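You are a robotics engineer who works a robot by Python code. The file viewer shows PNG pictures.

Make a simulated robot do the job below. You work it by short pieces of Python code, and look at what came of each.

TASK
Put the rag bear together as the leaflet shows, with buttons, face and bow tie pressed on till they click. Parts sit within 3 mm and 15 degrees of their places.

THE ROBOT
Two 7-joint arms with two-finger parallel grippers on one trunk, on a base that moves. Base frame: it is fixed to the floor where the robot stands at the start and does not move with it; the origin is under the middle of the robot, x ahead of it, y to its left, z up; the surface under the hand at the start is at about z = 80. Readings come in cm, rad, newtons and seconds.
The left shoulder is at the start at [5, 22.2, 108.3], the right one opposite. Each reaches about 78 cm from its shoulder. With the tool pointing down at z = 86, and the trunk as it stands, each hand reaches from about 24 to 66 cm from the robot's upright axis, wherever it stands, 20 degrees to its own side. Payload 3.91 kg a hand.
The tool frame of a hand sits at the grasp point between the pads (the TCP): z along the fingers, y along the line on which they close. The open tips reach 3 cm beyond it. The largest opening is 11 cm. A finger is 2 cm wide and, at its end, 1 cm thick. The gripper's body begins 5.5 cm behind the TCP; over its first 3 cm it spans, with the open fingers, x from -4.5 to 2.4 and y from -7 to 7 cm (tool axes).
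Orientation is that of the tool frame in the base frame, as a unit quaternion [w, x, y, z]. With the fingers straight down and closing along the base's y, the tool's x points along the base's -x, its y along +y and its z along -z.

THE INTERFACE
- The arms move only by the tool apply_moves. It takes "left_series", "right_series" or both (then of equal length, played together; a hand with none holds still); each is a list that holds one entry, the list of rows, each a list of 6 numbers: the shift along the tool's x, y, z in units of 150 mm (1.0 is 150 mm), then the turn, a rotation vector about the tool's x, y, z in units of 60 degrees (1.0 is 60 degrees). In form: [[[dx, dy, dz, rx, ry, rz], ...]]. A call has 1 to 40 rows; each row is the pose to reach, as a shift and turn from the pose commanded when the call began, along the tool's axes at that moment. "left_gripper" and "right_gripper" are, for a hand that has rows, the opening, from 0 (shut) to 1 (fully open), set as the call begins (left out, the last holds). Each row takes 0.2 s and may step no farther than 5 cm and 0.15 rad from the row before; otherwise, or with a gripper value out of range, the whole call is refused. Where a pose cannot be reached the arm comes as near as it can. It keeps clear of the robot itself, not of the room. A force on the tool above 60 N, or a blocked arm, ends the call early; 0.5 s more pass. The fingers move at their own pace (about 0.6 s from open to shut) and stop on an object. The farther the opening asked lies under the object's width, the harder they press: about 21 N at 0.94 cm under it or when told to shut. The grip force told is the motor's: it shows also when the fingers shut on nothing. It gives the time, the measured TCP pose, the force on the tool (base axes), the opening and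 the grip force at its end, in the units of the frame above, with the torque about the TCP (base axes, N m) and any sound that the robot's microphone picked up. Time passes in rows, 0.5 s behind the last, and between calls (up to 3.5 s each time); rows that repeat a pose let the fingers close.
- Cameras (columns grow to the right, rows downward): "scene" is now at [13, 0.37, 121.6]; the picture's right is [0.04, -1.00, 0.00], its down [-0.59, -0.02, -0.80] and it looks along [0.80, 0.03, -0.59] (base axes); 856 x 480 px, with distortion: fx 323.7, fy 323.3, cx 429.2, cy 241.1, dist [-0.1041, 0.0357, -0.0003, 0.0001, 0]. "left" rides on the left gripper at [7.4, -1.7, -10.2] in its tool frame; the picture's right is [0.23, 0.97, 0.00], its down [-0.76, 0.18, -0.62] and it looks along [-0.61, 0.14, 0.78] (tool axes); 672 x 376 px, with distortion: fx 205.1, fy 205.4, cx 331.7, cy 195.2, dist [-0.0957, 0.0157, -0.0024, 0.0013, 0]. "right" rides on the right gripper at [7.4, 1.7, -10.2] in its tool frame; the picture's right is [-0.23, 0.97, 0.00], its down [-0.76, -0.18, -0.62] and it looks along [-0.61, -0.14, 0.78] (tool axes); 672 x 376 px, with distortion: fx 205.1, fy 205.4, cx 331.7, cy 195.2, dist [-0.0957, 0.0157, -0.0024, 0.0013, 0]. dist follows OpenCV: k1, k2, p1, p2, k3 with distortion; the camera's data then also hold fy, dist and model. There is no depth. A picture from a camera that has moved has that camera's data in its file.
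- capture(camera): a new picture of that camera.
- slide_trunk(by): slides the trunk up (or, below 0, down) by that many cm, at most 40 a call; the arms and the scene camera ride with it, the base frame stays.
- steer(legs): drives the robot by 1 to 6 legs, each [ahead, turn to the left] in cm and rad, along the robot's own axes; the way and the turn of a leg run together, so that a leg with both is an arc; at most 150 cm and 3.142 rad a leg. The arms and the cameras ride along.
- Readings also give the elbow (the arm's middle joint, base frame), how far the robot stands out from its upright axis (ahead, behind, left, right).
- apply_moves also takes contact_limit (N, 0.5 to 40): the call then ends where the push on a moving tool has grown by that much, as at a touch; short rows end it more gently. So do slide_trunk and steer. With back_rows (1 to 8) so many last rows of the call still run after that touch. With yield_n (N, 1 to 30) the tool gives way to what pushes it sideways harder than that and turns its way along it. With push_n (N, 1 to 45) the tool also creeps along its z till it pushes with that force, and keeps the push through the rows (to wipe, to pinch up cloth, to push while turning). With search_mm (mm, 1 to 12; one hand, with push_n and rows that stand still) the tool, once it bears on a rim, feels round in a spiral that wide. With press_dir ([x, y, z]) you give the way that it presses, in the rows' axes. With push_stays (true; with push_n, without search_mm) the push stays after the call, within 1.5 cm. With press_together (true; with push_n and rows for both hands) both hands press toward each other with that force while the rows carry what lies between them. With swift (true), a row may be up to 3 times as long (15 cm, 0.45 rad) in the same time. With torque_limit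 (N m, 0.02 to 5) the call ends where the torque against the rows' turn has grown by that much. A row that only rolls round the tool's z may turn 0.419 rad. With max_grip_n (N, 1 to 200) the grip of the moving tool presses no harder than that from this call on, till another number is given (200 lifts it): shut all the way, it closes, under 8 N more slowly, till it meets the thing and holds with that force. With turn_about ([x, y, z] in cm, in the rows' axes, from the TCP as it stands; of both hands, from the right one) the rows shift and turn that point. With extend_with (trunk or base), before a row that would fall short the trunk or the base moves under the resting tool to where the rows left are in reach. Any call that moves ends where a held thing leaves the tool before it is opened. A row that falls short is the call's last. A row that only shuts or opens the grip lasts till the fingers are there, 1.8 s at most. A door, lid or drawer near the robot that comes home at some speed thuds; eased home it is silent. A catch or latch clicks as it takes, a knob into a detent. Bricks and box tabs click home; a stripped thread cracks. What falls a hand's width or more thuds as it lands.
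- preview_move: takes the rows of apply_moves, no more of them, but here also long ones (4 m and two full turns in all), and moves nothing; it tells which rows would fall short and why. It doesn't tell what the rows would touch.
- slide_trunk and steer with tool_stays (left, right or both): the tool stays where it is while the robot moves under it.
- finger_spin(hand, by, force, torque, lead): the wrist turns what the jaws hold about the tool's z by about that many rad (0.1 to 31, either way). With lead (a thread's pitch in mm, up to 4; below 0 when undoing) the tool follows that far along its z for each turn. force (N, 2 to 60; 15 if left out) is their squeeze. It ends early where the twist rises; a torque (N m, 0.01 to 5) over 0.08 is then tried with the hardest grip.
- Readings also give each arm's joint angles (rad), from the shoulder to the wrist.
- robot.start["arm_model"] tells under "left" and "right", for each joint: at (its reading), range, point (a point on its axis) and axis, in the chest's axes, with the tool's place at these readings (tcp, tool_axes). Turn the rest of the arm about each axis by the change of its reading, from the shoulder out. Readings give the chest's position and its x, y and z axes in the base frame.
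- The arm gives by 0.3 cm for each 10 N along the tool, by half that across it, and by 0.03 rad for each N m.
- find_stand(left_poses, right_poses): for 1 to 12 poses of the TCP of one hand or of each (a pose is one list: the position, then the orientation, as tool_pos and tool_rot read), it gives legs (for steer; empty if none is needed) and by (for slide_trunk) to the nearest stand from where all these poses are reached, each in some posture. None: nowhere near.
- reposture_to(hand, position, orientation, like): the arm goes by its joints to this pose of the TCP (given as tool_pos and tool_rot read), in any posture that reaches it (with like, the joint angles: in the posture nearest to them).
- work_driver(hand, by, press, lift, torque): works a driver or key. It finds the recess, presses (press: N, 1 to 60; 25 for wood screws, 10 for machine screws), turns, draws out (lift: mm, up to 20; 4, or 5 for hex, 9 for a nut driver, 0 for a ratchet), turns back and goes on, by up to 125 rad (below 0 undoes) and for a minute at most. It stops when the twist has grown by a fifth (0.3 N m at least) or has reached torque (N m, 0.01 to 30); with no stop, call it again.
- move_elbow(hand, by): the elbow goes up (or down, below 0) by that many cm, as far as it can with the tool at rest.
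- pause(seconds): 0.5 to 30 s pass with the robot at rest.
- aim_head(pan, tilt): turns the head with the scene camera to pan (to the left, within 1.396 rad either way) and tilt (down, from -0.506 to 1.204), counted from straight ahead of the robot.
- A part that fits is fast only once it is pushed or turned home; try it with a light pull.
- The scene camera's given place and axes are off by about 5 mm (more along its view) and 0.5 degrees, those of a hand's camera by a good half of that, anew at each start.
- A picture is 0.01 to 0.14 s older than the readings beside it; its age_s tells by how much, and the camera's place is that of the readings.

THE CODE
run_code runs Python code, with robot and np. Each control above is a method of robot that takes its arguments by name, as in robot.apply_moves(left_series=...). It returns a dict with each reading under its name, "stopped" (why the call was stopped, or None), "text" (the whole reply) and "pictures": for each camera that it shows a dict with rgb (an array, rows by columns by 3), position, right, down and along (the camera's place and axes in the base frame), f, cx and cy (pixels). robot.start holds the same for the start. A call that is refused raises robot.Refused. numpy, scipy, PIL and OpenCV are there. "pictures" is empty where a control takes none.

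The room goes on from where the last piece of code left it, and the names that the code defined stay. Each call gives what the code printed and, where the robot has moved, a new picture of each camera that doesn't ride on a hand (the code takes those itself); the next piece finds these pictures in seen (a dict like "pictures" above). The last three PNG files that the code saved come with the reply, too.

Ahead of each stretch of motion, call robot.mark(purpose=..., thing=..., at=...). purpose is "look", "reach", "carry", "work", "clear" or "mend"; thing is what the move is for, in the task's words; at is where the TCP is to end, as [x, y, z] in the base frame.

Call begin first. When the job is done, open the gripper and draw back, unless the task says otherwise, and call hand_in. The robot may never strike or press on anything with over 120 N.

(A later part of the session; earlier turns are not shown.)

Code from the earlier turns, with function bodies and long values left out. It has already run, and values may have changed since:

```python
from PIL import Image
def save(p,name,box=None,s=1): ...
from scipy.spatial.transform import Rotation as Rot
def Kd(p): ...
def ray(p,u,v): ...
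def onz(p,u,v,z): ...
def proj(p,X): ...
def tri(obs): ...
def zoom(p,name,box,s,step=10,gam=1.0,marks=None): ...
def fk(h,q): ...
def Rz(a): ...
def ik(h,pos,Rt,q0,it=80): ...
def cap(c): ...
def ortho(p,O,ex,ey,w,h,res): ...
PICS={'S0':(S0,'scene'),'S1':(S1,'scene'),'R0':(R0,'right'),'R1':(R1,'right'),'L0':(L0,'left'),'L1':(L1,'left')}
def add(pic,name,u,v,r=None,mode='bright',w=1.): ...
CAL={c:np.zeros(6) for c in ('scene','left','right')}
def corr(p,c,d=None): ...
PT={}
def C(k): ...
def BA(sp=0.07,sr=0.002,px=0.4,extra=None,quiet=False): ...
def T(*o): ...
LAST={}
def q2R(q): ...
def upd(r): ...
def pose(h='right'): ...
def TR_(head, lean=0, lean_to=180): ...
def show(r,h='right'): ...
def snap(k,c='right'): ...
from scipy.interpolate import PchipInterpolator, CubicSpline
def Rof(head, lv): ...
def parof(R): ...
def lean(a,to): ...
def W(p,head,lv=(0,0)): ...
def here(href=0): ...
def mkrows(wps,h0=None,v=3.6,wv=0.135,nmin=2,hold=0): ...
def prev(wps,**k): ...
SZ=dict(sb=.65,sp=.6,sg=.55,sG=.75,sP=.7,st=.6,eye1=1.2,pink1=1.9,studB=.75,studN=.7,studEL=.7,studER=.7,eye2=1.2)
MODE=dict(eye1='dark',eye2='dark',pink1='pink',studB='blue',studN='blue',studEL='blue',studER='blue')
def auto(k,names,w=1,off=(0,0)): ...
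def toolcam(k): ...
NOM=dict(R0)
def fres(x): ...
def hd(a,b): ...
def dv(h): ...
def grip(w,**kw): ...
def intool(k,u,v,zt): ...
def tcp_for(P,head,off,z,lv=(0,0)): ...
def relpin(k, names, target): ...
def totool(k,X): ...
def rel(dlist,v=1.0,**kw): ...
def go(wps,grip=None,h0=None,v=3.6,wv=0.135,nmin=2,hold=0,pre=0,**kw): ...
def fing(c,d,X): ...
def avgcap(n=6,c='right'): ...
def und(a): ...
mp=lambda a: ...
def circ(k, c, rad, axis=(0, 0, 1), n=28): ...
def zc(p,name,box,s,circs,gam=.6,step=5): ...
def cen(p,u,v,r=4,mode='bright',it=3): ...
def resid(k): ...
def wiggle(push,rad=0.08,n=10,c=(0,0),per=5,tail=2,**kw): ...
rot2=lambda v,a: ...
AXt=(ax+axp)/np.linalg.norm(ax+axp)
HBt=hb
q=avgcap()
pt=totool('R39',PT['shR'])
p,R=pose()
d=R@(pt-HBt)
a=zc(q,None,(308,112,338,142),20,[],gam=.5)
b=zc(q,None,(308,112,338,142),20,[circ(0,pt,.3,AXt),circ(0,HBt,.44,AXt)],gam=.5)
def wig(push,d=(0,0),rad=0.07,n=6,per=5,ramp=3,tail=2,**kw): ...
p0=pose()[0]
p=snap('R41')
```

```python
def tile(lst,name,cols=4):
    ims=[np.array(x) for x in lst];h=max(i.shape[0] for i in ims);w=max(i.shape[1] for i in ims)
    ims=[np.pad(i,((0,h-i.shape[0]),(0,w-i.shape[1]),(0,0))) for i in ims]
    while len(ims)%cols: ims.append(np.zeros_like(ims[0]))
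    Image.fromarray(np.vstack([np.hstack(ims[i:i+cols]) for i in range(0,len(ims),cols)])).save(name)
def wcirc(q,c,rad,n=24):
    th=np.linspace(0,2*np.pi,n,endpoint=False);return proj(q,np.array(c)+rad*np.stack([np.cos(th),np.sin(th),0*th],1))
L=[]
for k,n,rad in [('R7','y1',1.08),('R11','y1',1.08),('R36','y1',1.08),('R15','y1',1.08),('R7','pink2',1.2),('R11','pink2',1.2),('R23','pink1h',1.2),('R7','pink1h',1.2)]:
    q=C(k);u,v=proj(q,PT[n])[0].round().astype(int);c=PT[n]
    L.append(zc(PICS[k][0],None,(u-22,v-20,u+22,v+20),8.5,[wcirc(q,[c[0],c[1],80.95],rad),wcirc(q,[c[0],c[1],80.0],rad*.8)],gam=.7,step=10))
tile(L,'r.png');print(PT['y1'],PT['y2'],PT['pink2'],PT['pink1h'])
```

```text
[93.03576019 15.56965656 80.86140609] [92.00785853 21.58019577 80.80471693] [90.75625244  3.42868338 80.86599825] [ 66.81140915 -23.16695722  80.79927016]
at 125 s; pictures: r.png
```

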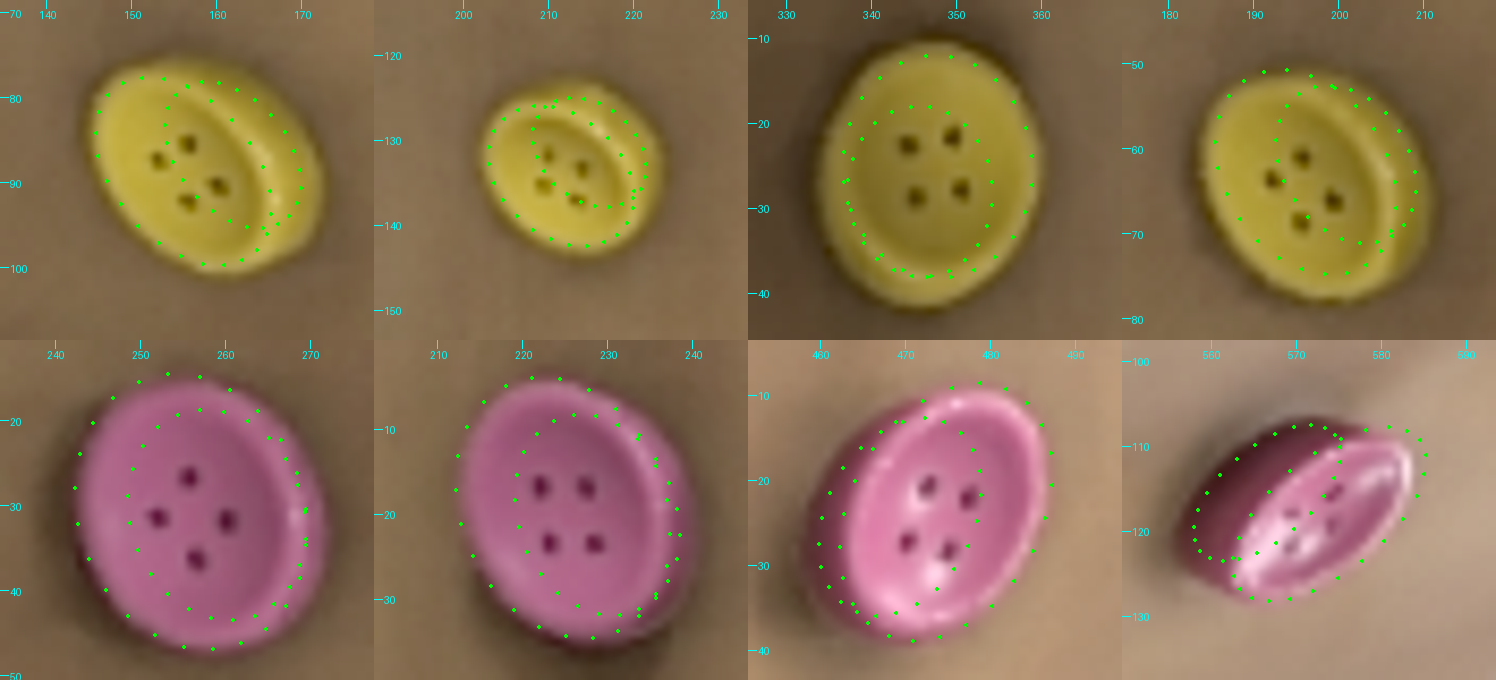

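```python
def mkrows(wps,h0=None,v=3.6,wv=0.135,nmin=2,hold=0,tail=False):
    s0=here(wps[0][3] if h0 is None else h0);A=np.array([s0]+list(wps))
    def cost(a,b): return max(np.linalg.norm(a[:3]-b[:3])/v,np.radians(np.linalg.norm(a[3:]-b[3:]))/wv,1e-6)
    t=np.r_[0,np.cumsum([cost(a,b) for a,b in zip(A[:-1],A[1:])])]
    f=PchipInterpolator(t,A) if len(A)>2 else (lambda x:A[0]+np.outer(np.array(x)/t[-1],A[1]-A[0]))
    D=f(np.linspace(0,t[-1],600));s=np.r_[0,np.cumsum([cost(a,b) for a,b in zip(D[:-1],D[1:])])]
    L=s[-1]
    if tail and L>4:
        e=[.7,.45,.25,.12,.05];n=int(np.ceil(L-sum(e)-.5));sp=np.r_[.5,np.ones(n),e]
    else:
        n=max(nmin,int(np.ceil(L+(1.6 if L>2 else 0.5))));sp=np.ones(n)
        if n>=5: sp[0]=.5;sp[-1]=.3;sp[-2]=.7
        elif n>=2: sp[-1]=.5
    ss=np.cumsum(sp)/sp.sum()*L
    Q=np.array([np.interp(ss,s,D[:,i]) for i in range(6)]).T
    p0,R0=pose();rows=[];pv=np.zeros(3)
    for q in Q:
        rv=Rot.from_matrix(R0.T@Rof(q[3],q[4:])).as_rotvec();a=np.linalg.norm(rv)
        if a>1e-6:
            alt=rv*(a-2*np.pi)/a
            if np.linalg.norm(alt-pv)<np.linalg.norm(rv-pv): rv=alt
        pv=rv
        rows.append(np.r_[R0.T@(q[:3]-p0)/15,rv/np.radians(60)].round(5).tolist())
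    rows+= [rows[-1]]*hold
    return rows,Q
def go(wps,grip=None,h0=None,v=3.6,wv=0.135,nmin=2,hold=0,pre=0,tail=False,prerow=None,**kw):
    rows,Q=mkrows(wps,h0,v,wv,nmin,hold,tail);rows=[prerow or [0]*6]*pre+rows
    if grip is not None: kw['right_gripper']=grip/11.
    r=upd(robot.apply_moves(right_series=[rows],**kw));show(r);print('   off aim',(pose()[0]-wps[-1][:3]).round(2));return r
def graspat(P,head,lv,tip=80.3,zc_=80.6):
    R=Rof(head,lv);return np.array([P[0],P[1],zc_])-R@[0,0,3.05-(zc_-tip)]
lvB=lean(5,182);g=graspat(PT['y1'],178,lvB);print(g)
cur=here(85);up=-pose()[1][:,2]
wp=[cur+np.r_[up*3.2,0,0,0],W([70,-3,92.5],110,cur[4:]*.6),W(g+[-3,-1.5,7],170,lvB),W(g+[-.3,0,3],178,lvB),W(g,178,lvB)]
prev(wp,tail=True)
```

```text
[92.7962279  15.56129191 83.33953542]
19 rows: every row is in reach
at 125 s; pictures: scene
```

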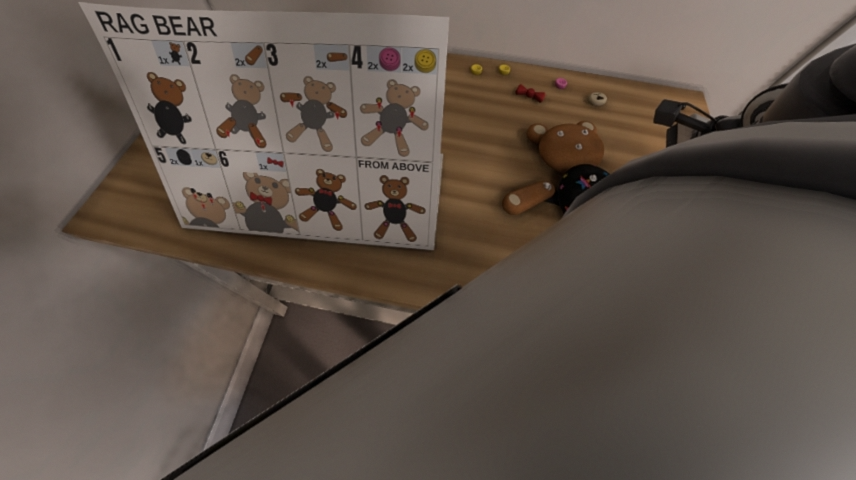

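```python
robot.mark(purpose='reach',thing='yellow button',at=g.tolist())
go(wp,grip=4.2,pre=2,prerow=[0,0,-0.12/15,0,0,0],tail=True)
snap('S42','scene');snap('R42');q=avgcap();PICS['R42']=(q,'right')
zoom(q,'r.png',(200,60,460,250),5.5,step=10,gam=0.7,marks=proj(C('R42'),[PT[n] for n in('y1','y2')]))
zoom(PICS['S42'][0],'a.png',(420,0,720,230),4.5,gam=.8)
```

```text
t 129.9 stop None | pos [92.57 15.62 83.39] head 178.3 z [ 0.084  0.007 -0.996] F [-0.4, -0.7, 0.4] w 4.25 gf 0.1
   q [1.182, 0.906, -1.321, 0.738, -1.728, 1.281, -2.532] elb [66.22, 2.04, 108.78] base [18.91, 18.39, 0.756] chest [18.58, 18.24, 115.7]
   >> right joints allow a turn about the tool's z of: [5.411, -0.349]
   >> stops so far: 1
   off aim [-0.23  0.06  0.05]
at 130 s; pictures: scene, r.png, a.png
```

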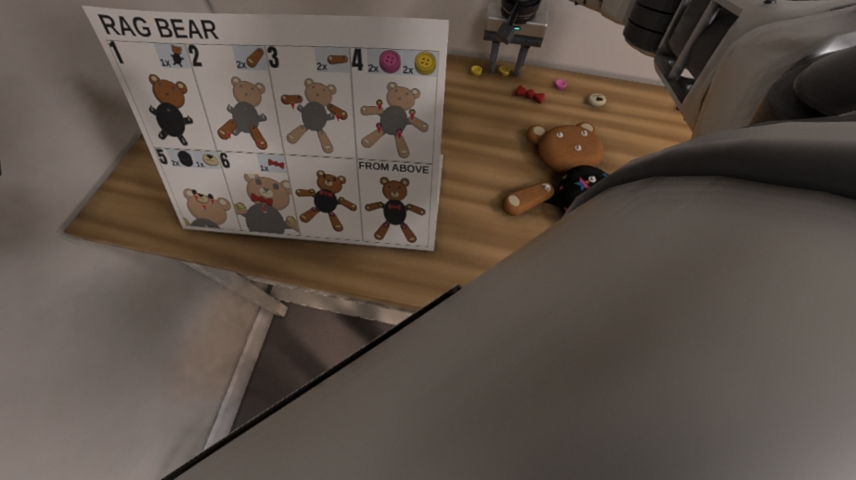

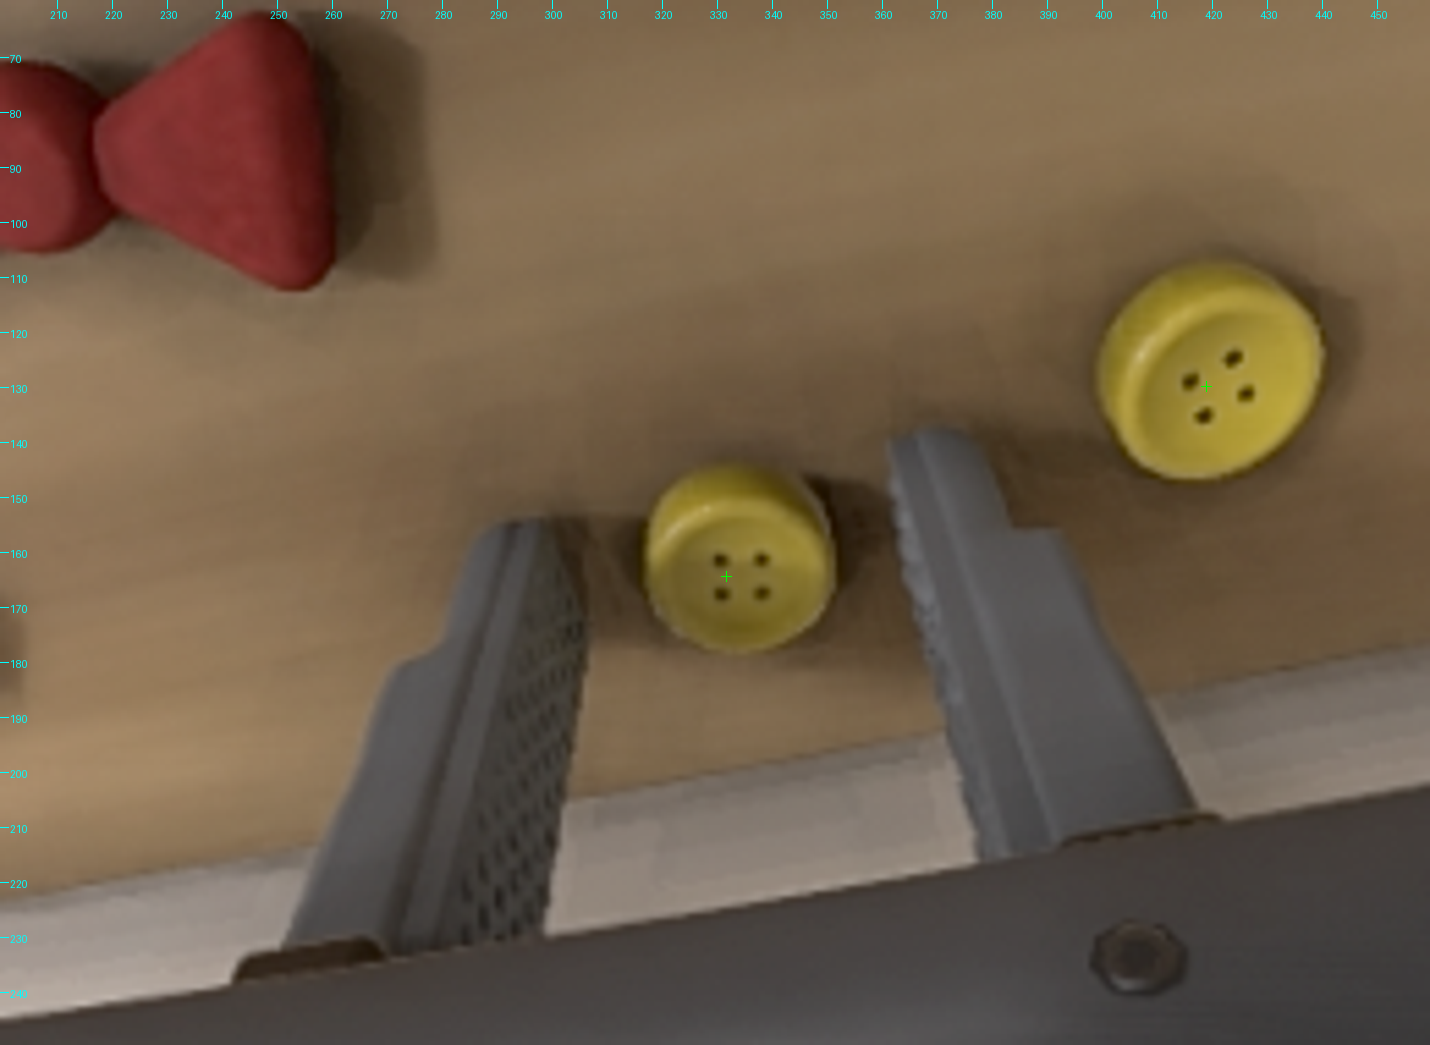

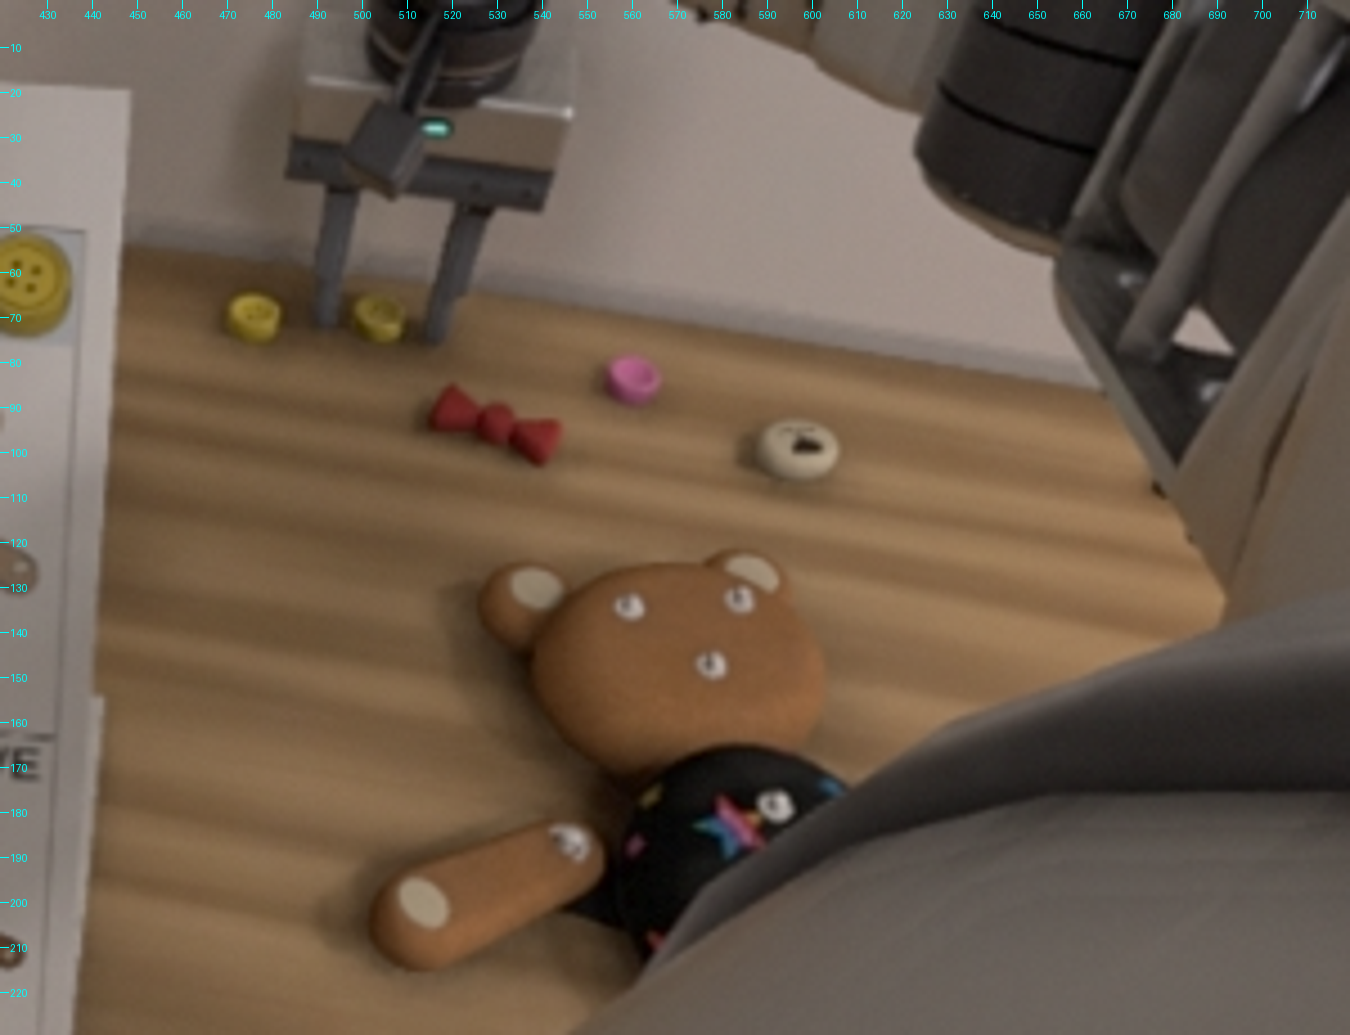

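```python
add('R42','y1',334.3,164.3);add('R42','y2',420.8,129.8)
BA(sp=0.12,sr=0.003,extra=fing,quiet=True)
b0=totool('R42',PT['y1']);print(PT['y1'],b0)
grip(0);snap('R43');upT=pose()[1].T@[0,0,1.]
def holes(p,u,v,r=7.5):
    # mean of the four dark holes near (u,v)
    a=p['rgb'].astype(float).sum(2);from scipy import ndimage as ni
    g=ni.gaussian_filter(a,3)-ni.gaussian_filter(a,.7);uu,vv=np.meshgrid(np.arange(a.shape[1]),np.arange(a.shape[0]))
    mx=(g==ni.maximum_filter(g,3))&(np.hypot(uu-u,vv-v)<r);c=sorted(zip(g[mx],uu[mx],vv[mx]),reverse=True)[:4];out=[]
    for _,x,y in c:
        w=np.clip(g[y-2:y+3,x-2:x+3]-.25*g[y,x],0,None);out.append([(w*uu[y-2:y+3,x-2:x+3]).sum()/w.sum(),(w*vv[y-2:y+3,x-2:x+3]).sum()/w.sum()])
    return np.mean(out,0),np.round(out,1)
uv,o=holes(PICS['R43'][0],332.5,164.3);print(uv,o.tolist(),holes(PICS['R42'][0],334.3,164.3)[0])
bt=intool('R43',*uv,b0[2]);SK=bt-upT*0.85;print(bt,SK)
lv=lean(5,89);Rt=Rof(85,lv);t=PT['shR']+[0,0,0.6]-Rt@SK;print(t)
if 1.8<LAST['right_grip_width']<2.6:
    robot.mark(purpose='carry',thing='yellow button',at=(t-[0,0,1.3]).tolist())
    cur=here(178)
    wp=[cur+[-.5,0,3.5,0,0,0],W([80,3,91.5],135,lean(5,139)),W(t+[1.5,.5,3.5],88,lv),W(t+[0,0,1.2],85,lv),W(t,85,lv)]
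    go(wp,tail=True)
    snap('R44');q=avgcap();PICS['R44']=(q,'right')
    zoom(q,'r.png',(130,0,480,250),4.3,step=10,gam=0.7,marks=proj(C('R44'),[PT[n] for n in('shR','st','sp','sb','studB','hipR')]))
```

```text
[93.06386559 15.61307504 80.8314763 ] [-0.15074301  0.082039    2.46496256]
t 130.4 stop None | pos [92.58 15.61 83.38] head 178.3 z [ 0.084  0.007 -0.996] F [-0.6, 0.1, -0.1] w 2.27 gf 21.1
   q [1.182, 0.906, -1.321, 0.737, -1.728, 1.281, -2.532] elb [66.22, 2.04, 108.78] base [18.91, 18.39, 0.756] chest [18.58, 18.24, 115.7]
   >> right joints allow a turn about the tool's z of: [5.411, -0.349]
   >> stops so far: 1
[333.12891581 165.01693221] [[336.7, 161.7], [329.2, 162.0], [336.8, 168.0], [329.7, 168.4]] [334.33983562 164.46673494]
[-1.92618617e-01 -1.91246136e-03  2.46496256e+00] [-0.12139244 -0.00977661  3.31193658]
[65.26655437 -5.29094888 86.61401547]
t 134.5 stop None | pos [65.4  -5.01 86.36] head 85.1 z [ 0.003 -0.086 -0.996] F [-0.3, -0.1, -0.6] w 2.27 gf 20.7
   q [1.136, 2.04, -1.695, 2.171, -1.77, 1.105, -0.545] elb [48.41, -21.89, 120.3] base [18.91, 18.39, 0.756] chest [18.68, 18.25, 115.53]
   >> right joints allow a turn about the tool's z of: [3.491, -2.443]
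   >> stops so far: 1
   off aim [ 0.13  0.28 -0.25]
at 135 s; pictures: scene, r.png
```

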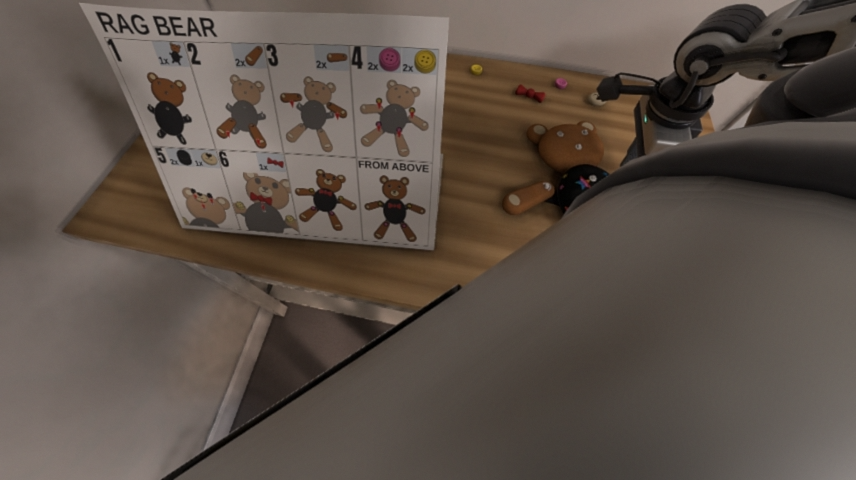

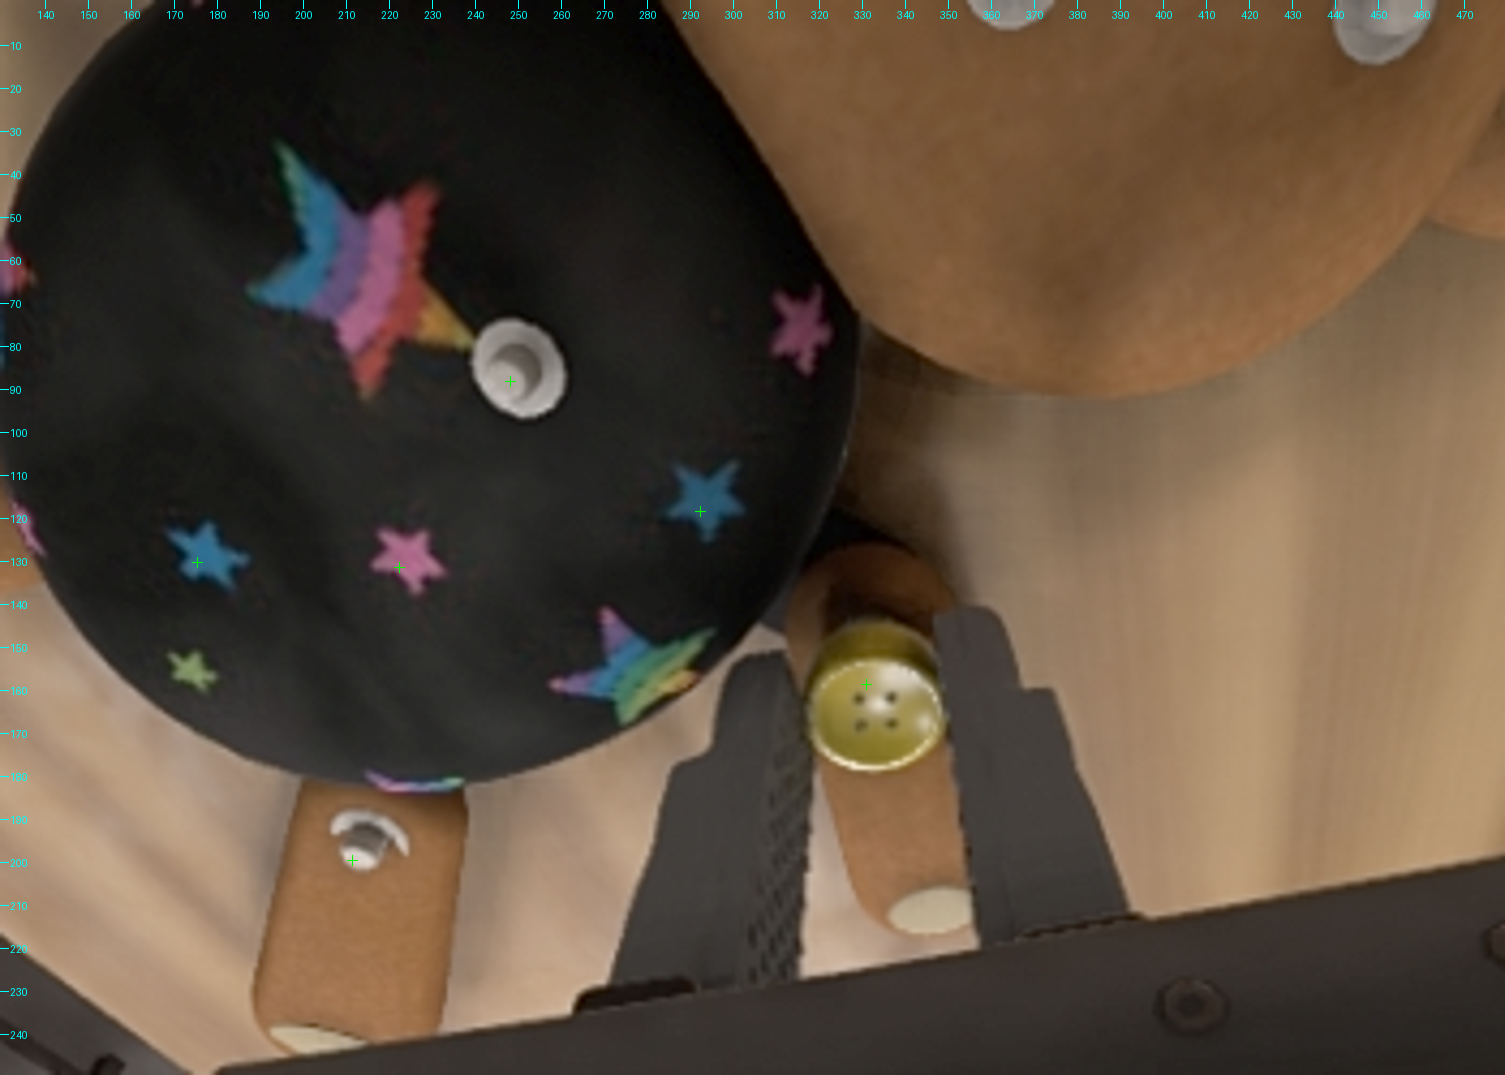

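```python
MODE['sm']='mag';SZ['sm']=.75
add('R44','sm',316,76,14,'mag');add('R37','sm',305.3,31.7,13,'mag');add('R11','sm',492,50.3,9,'mag')
m=auto('R44',['st','sp','sb','sg'],off=(1.5,-2));add('R44','studB',250.3,85,w=.7);add('R44','hipR',212.5,198,w=.6)
add('R41','shR',324.3,127.7);auto('R41',['st','sp']);add('R41','hipR',165.3,203.8,w=.7)
BA(sp=0.14,sr=0.003,extra=fing,quiet=True)
pt=totool('R44',PT['shR']);print(resid('R44'),resid('R41'),pt);p,R=pose()
uv,o=holes(PICS['R44'][0],333.1,165);print(uv)
d=R@(pt-SK);print(d)
zc(PICS['R44'][0],'r.png',(305,130,365,190),14,[circ(0,SK+upT*.15,1.15,-upT),circ(0,SK+upT*.9,1.15,-upT),circ(0,pt,.4,-upT)],gam=.6)
```

```text
st -0.2 -0.6; sp 0.6 -0.1; sb 0.7 0.2; sg 0.7 0.5; 
st 3.2 2.1; sp 3.4 2.1; 
[('sm', [315.7, 76.4], [-0.0, 0.1]), ('st', [293.7, 115.8], [0.3, 0.1]), ('sp', [224.4, 129.3], [-0.1, -0.0]), ('sb', [177.6, 128.6], [-0.1, -0.2]), ('sg', [174.2, 155.5], [-0.2, -0.3]), ('studB', [250.3, 85.0], [-0.0, 0.5]), ('hipR', [212.5, 198.0], [0.5, 0.2])] [('shR', [324.3, 127.7], [0.0, 0.3]), ('st', [275.6, 50.7], [-0.1, -0.1]), ('sp', [184.8, 70.4], [0.1, -0.0]), ('hipR', [165.3, 203.8], [-0.1, -0.4])] [-0.14137561 -0.05128544  3.68120366]
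[333.26010371 164.8952725 ]
[-0.04180176 -0.04823399 -0.36661503]
at 135 s; pictures: r.png
```

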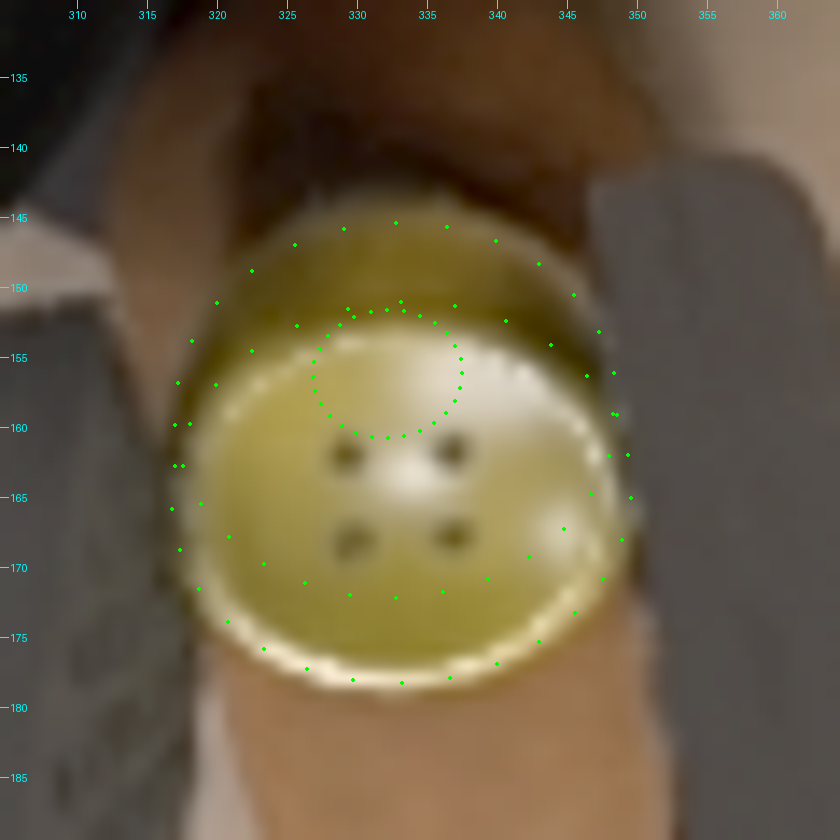

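```python
def press(push,search=3,n=4,**kw):
    p0,R=pose()
    if search: kw['search_mm']=search
    r=upd(robot.apply_moves(right_series=[[[0]*6]*n],push_n=push,press_dir=(R.T@[0,0,-1.]).round(4).tolist(),**kw));show(r);print('moved',(pose()[0]-p0).round(2))
    return r
robot.mark(purpose='work',thing='yellow button',at=[65.35,-5.05,85.3])
r=press(15)
print([k for k in r if k not in robot.start])
snap('R45');zoom(PICS['R45'][0],'r.png',(230,60,430,230),6,gam=0.6)
```

```text
t 136.8 stop stopped in row 4 (right hand): it sank and bears again, or is held from two sides; the commanded pose is now the measured one | pos [65.29 -5.08 85.48] head 85.1 z [-0.001 -0.093 -0.996] F [-1.7, -1.5, 4.4] w 2.27 gf 21.2
   q [1.121, 2.016, -1.712, 2.155, -1.785, 1.084, -0.531] elb [49.0, -21.48, 120.32] base [18.9, 18.39, 0.756] chest [18.52, 18.28, 115.61]
   >> right joints allow a turn about the tool's z of: [3.491, -2.443]
   >> the right tool went since the first touch: [0.01, 0.0, 0.04]
   >> heard: snap
   >> stops so far: 1
   >> stopped in row 4 (right hand): it sank and bears again, or is held from two sides; the commanded pose is now the measured one
moved [-0.11 -0.07 -0.88]
['left_mean force', 'right_mean force', "right joints allow a turn about the tool's z of", 'the right tool went since the first touch', 'heard', 'stops so far', 'stopped in row 4 (right hand)']
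at 137 s; pictures: scene, r.png
```

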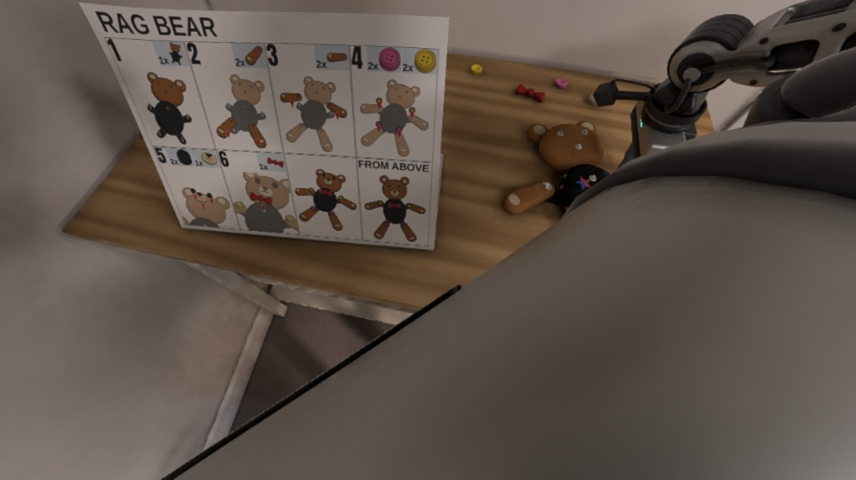

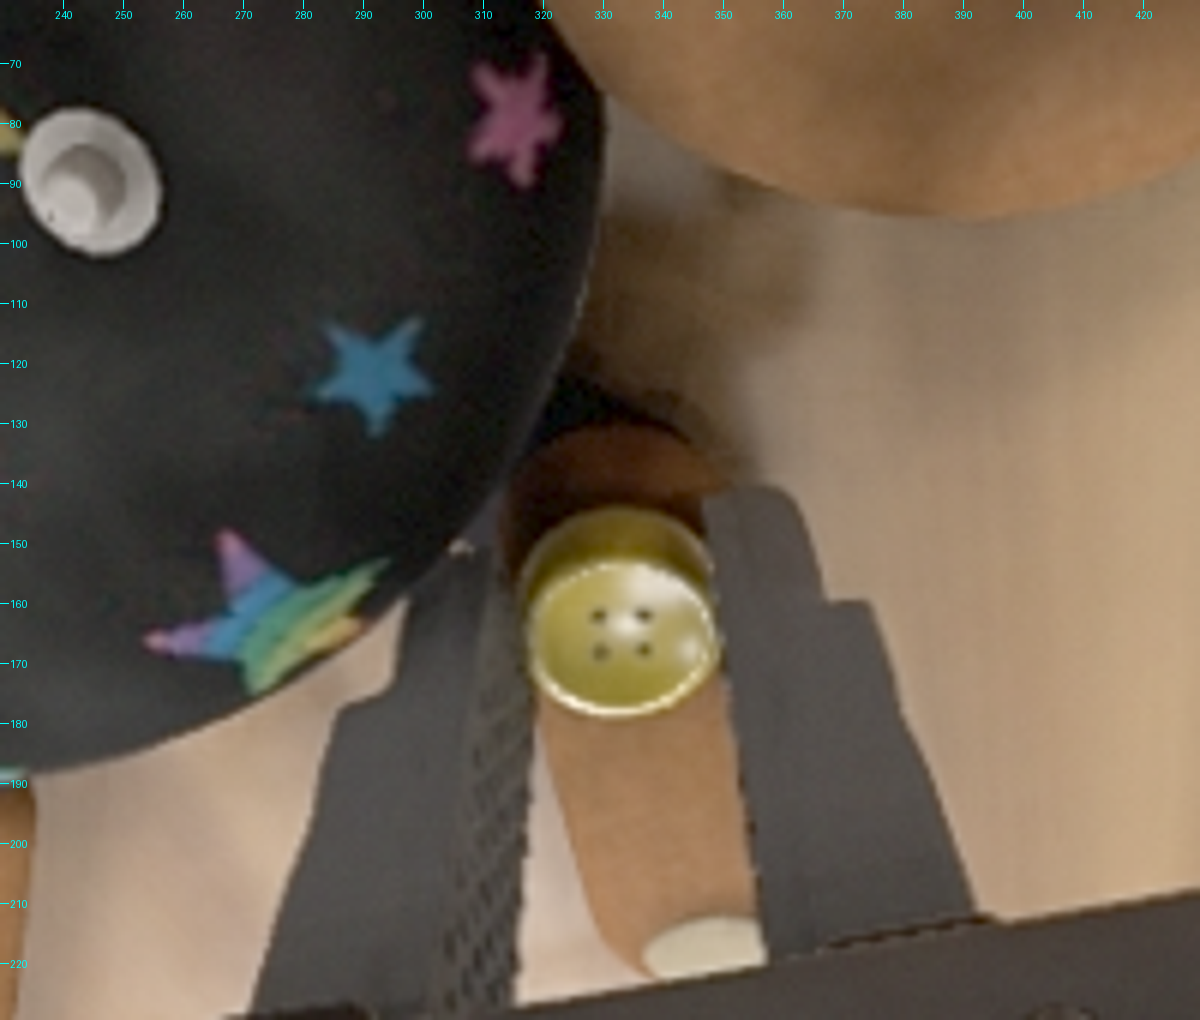

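```python
g=graspat(PT['y2'],178,lvB)+[0.1,0,0];print(g)
cur=here(85)
wp=[cur+[0,0,3.2,0,0,0],W([71,2,92.5],110,lean(5,114)),W(g+[-3,-2.5,7],170,lvB),W(g+[-.3,0,3],178,lvB),W(g,178,lvB)]
prev(wp,tail=True)
robot.mark(purpose='reach',thing='yellow button',at=g.tolist())
go(wp,grip=3.5,pre=2,tail=True)
snap('S46','scene');snap('R46');q=PICS['R46'][0]
zoom(q,'r.png',(200,60,460,250),4,step=10,gam=0.7,marks=proj(C('R46'),[PT[n] for n in('y2',)]))
uv,o=holes(q,*proj(C('R46'),PT['y2'])[0],r=9);print(uv,o.tolist(),intool('R46',*uv,totool('R46',PT['y2'])[2]))
```

```text
[91.88638802 21.59496345 83.33953542]
19 rows: every row is in reach
t 142.0 stop None | pos [91.89 21.55 83.21] head 178.0 z [ 0.084  0.003 -0.996] F [-0.1, 0.2, -0.2] w 3.48 gf 0.0
   q [1.218, 0.763, -1.328, 0.656, -1.77, 1.3, -2.464] elb [66.21, 6.4, 108.15] base [18.91, 18.39, 0.756] chest [18.67, 18.29, 115.61]
   >> right joints allow a turn about the tool's z of: [5.411, -0.524]
   >> stops so far: 1
   off aim [ 0.   -0.04 -0.13]
[335.37825926 161.85653825] [[336.5, 157.4], [330.1, 161.2], [340.6, 162.8], [334.4, 166.0]] [0.06634697 0.21409803 2.37465196]
at 142 s; pictures: scene, r.png
```

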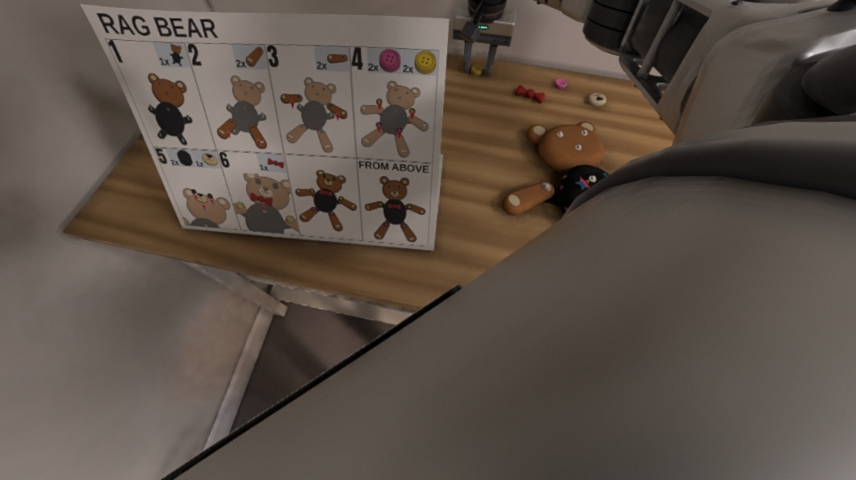

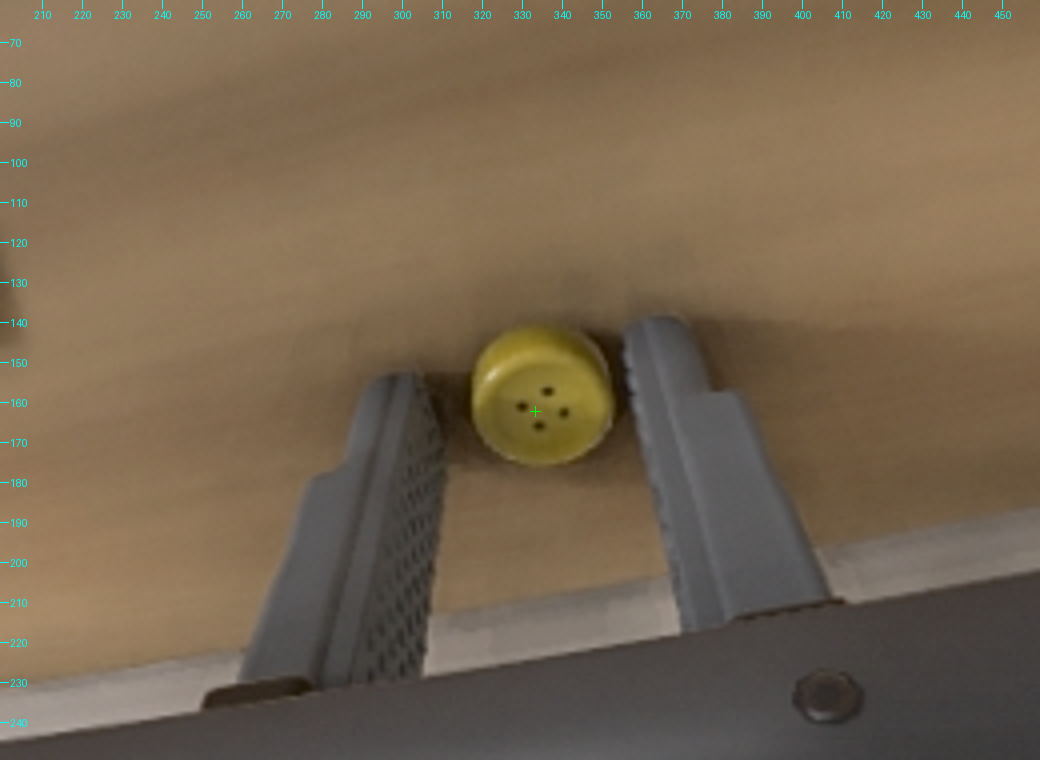

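```python
def take_button(name,k0,k1):
    uv,o=holes(PICS[k0][0],*proj(C(k0),PT[name])[0],r=9);add(k0,name,*uv)
    BA(sp=0.14,sr=0.003,extra=fing,quiet=True);b0=totool(k0,PT[name])
    grip(0);snap(k1);upT=pose()[1].T@[0,0,1.]
    u0=proj(corr(NOM,CAL['right']),[b0[0],0,b0[2]])[0]
    uv,o=holes(PICS[k1][0],*u0,r=8.5);bt=intool(k1,*uv,b0[2]);print('in hand',b0.round(2),bt.round(2),o.tolist())
    return bt-upT*0.85,upT
SK,upT=take_button('y2','R46','R47')
lv=lean(5,129);Rt=Rof(125,lv);t=PT['shL']+[0,0,0.65]-Rt@SK;print(t)
if 1.8<LAST['right_grip_width']<2.6:
    robot.mark(purpose='carry',thing='yellow button',at=(t-[0,0,1.2]).tolist())
    cur=here(178)
    wp=[cur+[-.5,0,3.5,0,0,0],W([77,12,91.5],150,lean(5,154)),W(t+[1.5,.3,3.5],127,lv),W(t+[0,0,1.2],125,lv),W(t,125,lv)]
    go(wp,tail=True)
    snap('R48');q=avgcap();PICS['R48']=(q,'right')
    zoom(q,'r.png',(130,0,520,260),3.9,step=10,gam=0.7,marks=proj(C('R48'),[PT[n] for n in('shL','sy','sq','sb','sP','studB','hipL','legLp')]))
```

```text
t 142.6 stop None | pos [91.82 21.6  83.24] head 178.1 z [ 0.082  0.005 -0.997] F [-0.2, 0.8, -0.1] w 2.26 gf 20.8
   q [1.22, 0.764, -1.328, 0.66, -1.77, 1.302, -2.463] elb [66.41, 6.23, 108.11] base [18.91, 18.39, 0.756] chest [18.67, 18.28, 115.61]
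   >> right joints allow a turn about the tool's z of: [5.411, -0.524]
   >> stops so far: 1
in hand [0.05 0.21 2.41] [ 0.08 -0.01  2.41] [[333.4, 157.7], [327.0, 161.4], [337.3, 163.0], [331.2, 166.5]]
[61.50440519  7.90925271 86.62985925]
t 146.1 stop None | pos [61.66  7.83 86.45] head 124.9 z [ 0.055 -0.067 -0.996] F [0.0, 0.8, -0.3] w 2.26 gf 20.9
   q [0.991, 1.705, -1.477, 2.386, -1.946, 1.255, -0.66] elb [56.55, -17.23, 116.67] base [18.91, 18.39, 0.756] chest [18.64, 18.36, 115.44]
   >> right joints allow a turn about the tool's z of: [3.665, -2.269]
   >> stops so far: 1
   off aim [ 0.16 -0.08 -0.18]
at 146 s; pictures: scene, r.png
```

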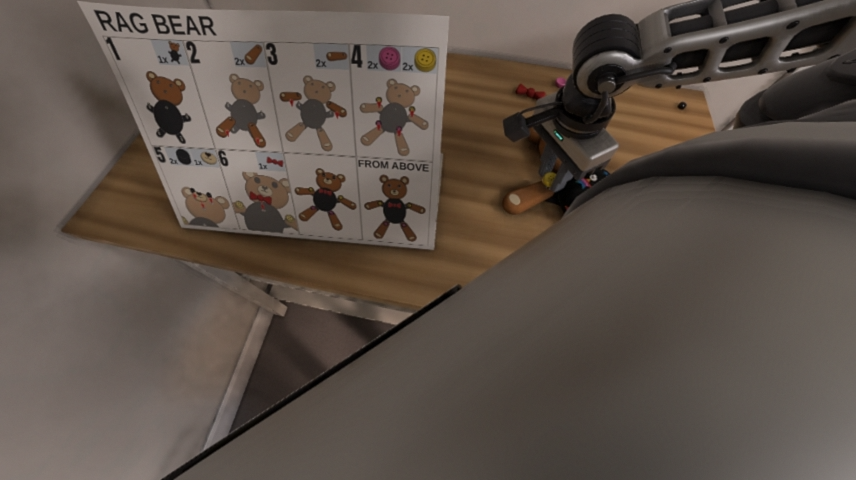

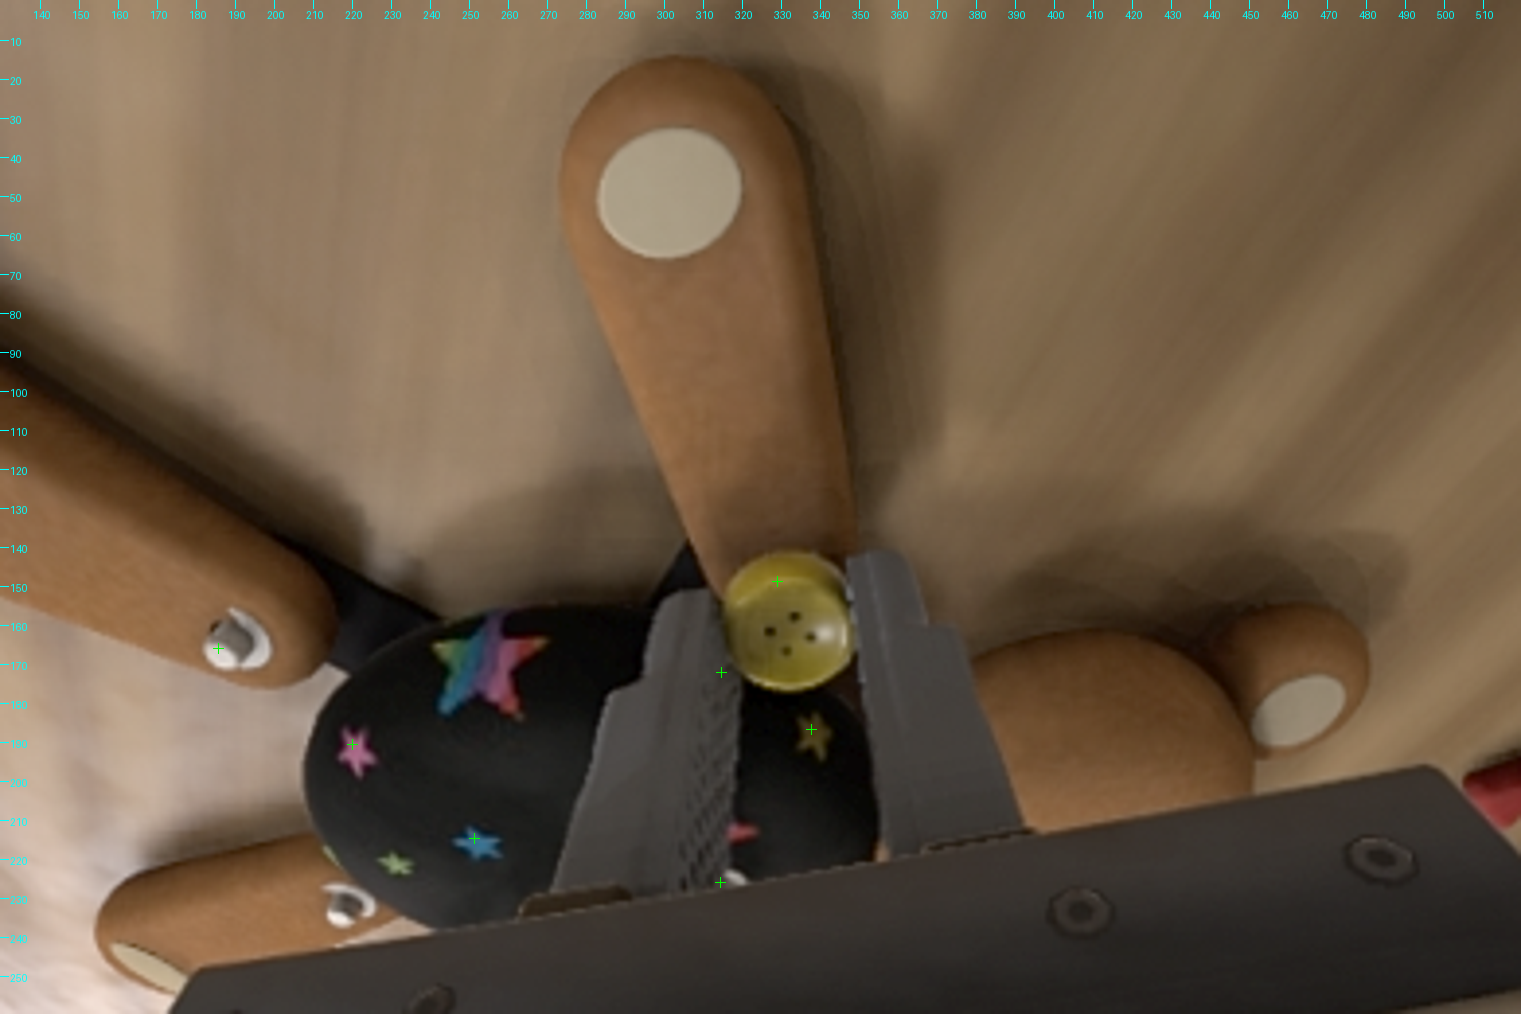

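```python
m=auto('R48',['sy','sP','sb','sg'],off=(1,1.5));add('R48','hipL',186.3,167,w=.6);add('R48','armLp2',301.2,49);add('R36','armLp2',78.3,210.8,w=.6);add('S31','armLp2',483.8,191.6,w=.6)
BA(sp=0.14,sr=0.003,extra=fing,quiet=True)
pt=totool('R48',PT['shL']);p,R=pose();d=R@(pt-SK);print(resid('R48'),d,'arm heading',hd(PT['shL'],PT['armLp2']))
def press(push,search=3,n=4,d=None,**kw):
    if d is not None and np.hypot(d[0],d[1])>0.06:
        rel([np.array([d[0],d[1],min(0,d[2]+0.25)])],v=0.4)
    p0,R=pose()
    if search: kw['search_mm']=search
    r=upd(robot.apply_moves(right_series=[[[0]*6]*n],push_n=push,press_dir=(R.T@[0,0,-1.]).round(4).tolist(),**kw));show(r);print('moved',(pose()[0]-p0).round(2))
    return r
if np.hypot(d[0],d[1])<0.4:
    robot.mark(purpose='work',thing='yellow button',at=(p+d-[0,0,.5]).tolist())
    z0=p[2]+d[2];r=press(15,d=d);print('depth on post',z0-pose()[0][2])
    snap('R49');zoom(PICS['R49'][0],'r.png',(230,60,430,230),6,gam=0.6)
```

```text
sy -0.2 0.0; sP -0.1 0.4; sb -0.1 -0.1; sg 0.1 0.1; 
[('sy', [338.4, 188.2], [0.1, -0.0]), ('sP', [220.9, 192.4], [0.0, -0.2]), ('sb', [252.1, 216.0], [0.0, 0.1]), ('sg', [231.2, 221.2], [-0.2, -0.1]), ('hipL', [186.3, 167.0], [0.1, 0.2]), ('armLp2', [301.2, 49.0], [-0.0, 0.0])] [-0.21713847  0.18093894 -0.32740535] arm heading -54.60909281873137
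t 146.6 stop None | pos [61.59  8.05 86.52] head 124.9 z [ 0.056 -0.07  -0.996] F [0.4, 0.2, 0.2] w 2.26 gf 21.2
   q [0.99, 1.7, -1.475, 2.389, -1.95, 1.26, -0.649] elb [56.87, -16.8, 116.41] base [18.91, 18.39, 0.756] chest [18.64, 18.37, 115.44]
   >> right joints allow a turn about the tool's z of: [3.665, -2.269]
   >> stops so far: 1
   off aim [0.15 0.04 0.15]
t 148.9 stop stopped in row 4 (right hand): it sank and bears again, or is held from two sides; the commanded pose is now the measured one | pos [61.44  8.04 85.5 ] head 125.0 z [ 0.061 -0.07  -0.996] F [-1.7, -0.9, 3.7] w 2.26 gf 20.5
   q [0.967, 1.682, -1.491, 2.377, -1.986, 1.236, -0.634] elb [57.24, -16.65, 116.14] base [18.9, 18.39, 0.756] chest [18.59, 18.36, 115.43]
   >> right joints allow a turn about the tool's z of: [3.665, -2.269]
   >> the right tool went since the first touch: [-0.03, -0.02, 0.02]
   >> heard: snap
   >> stops so far: 1
   >> stopped in row 4 (right hand): it sank and bears again, or is held from two sides; the commanded pose is now the measured one
moved [-0.15 -0.01 -1.02]
depth on post 0.6225946529997088
at 149 s; pictures: scene, r.png
```

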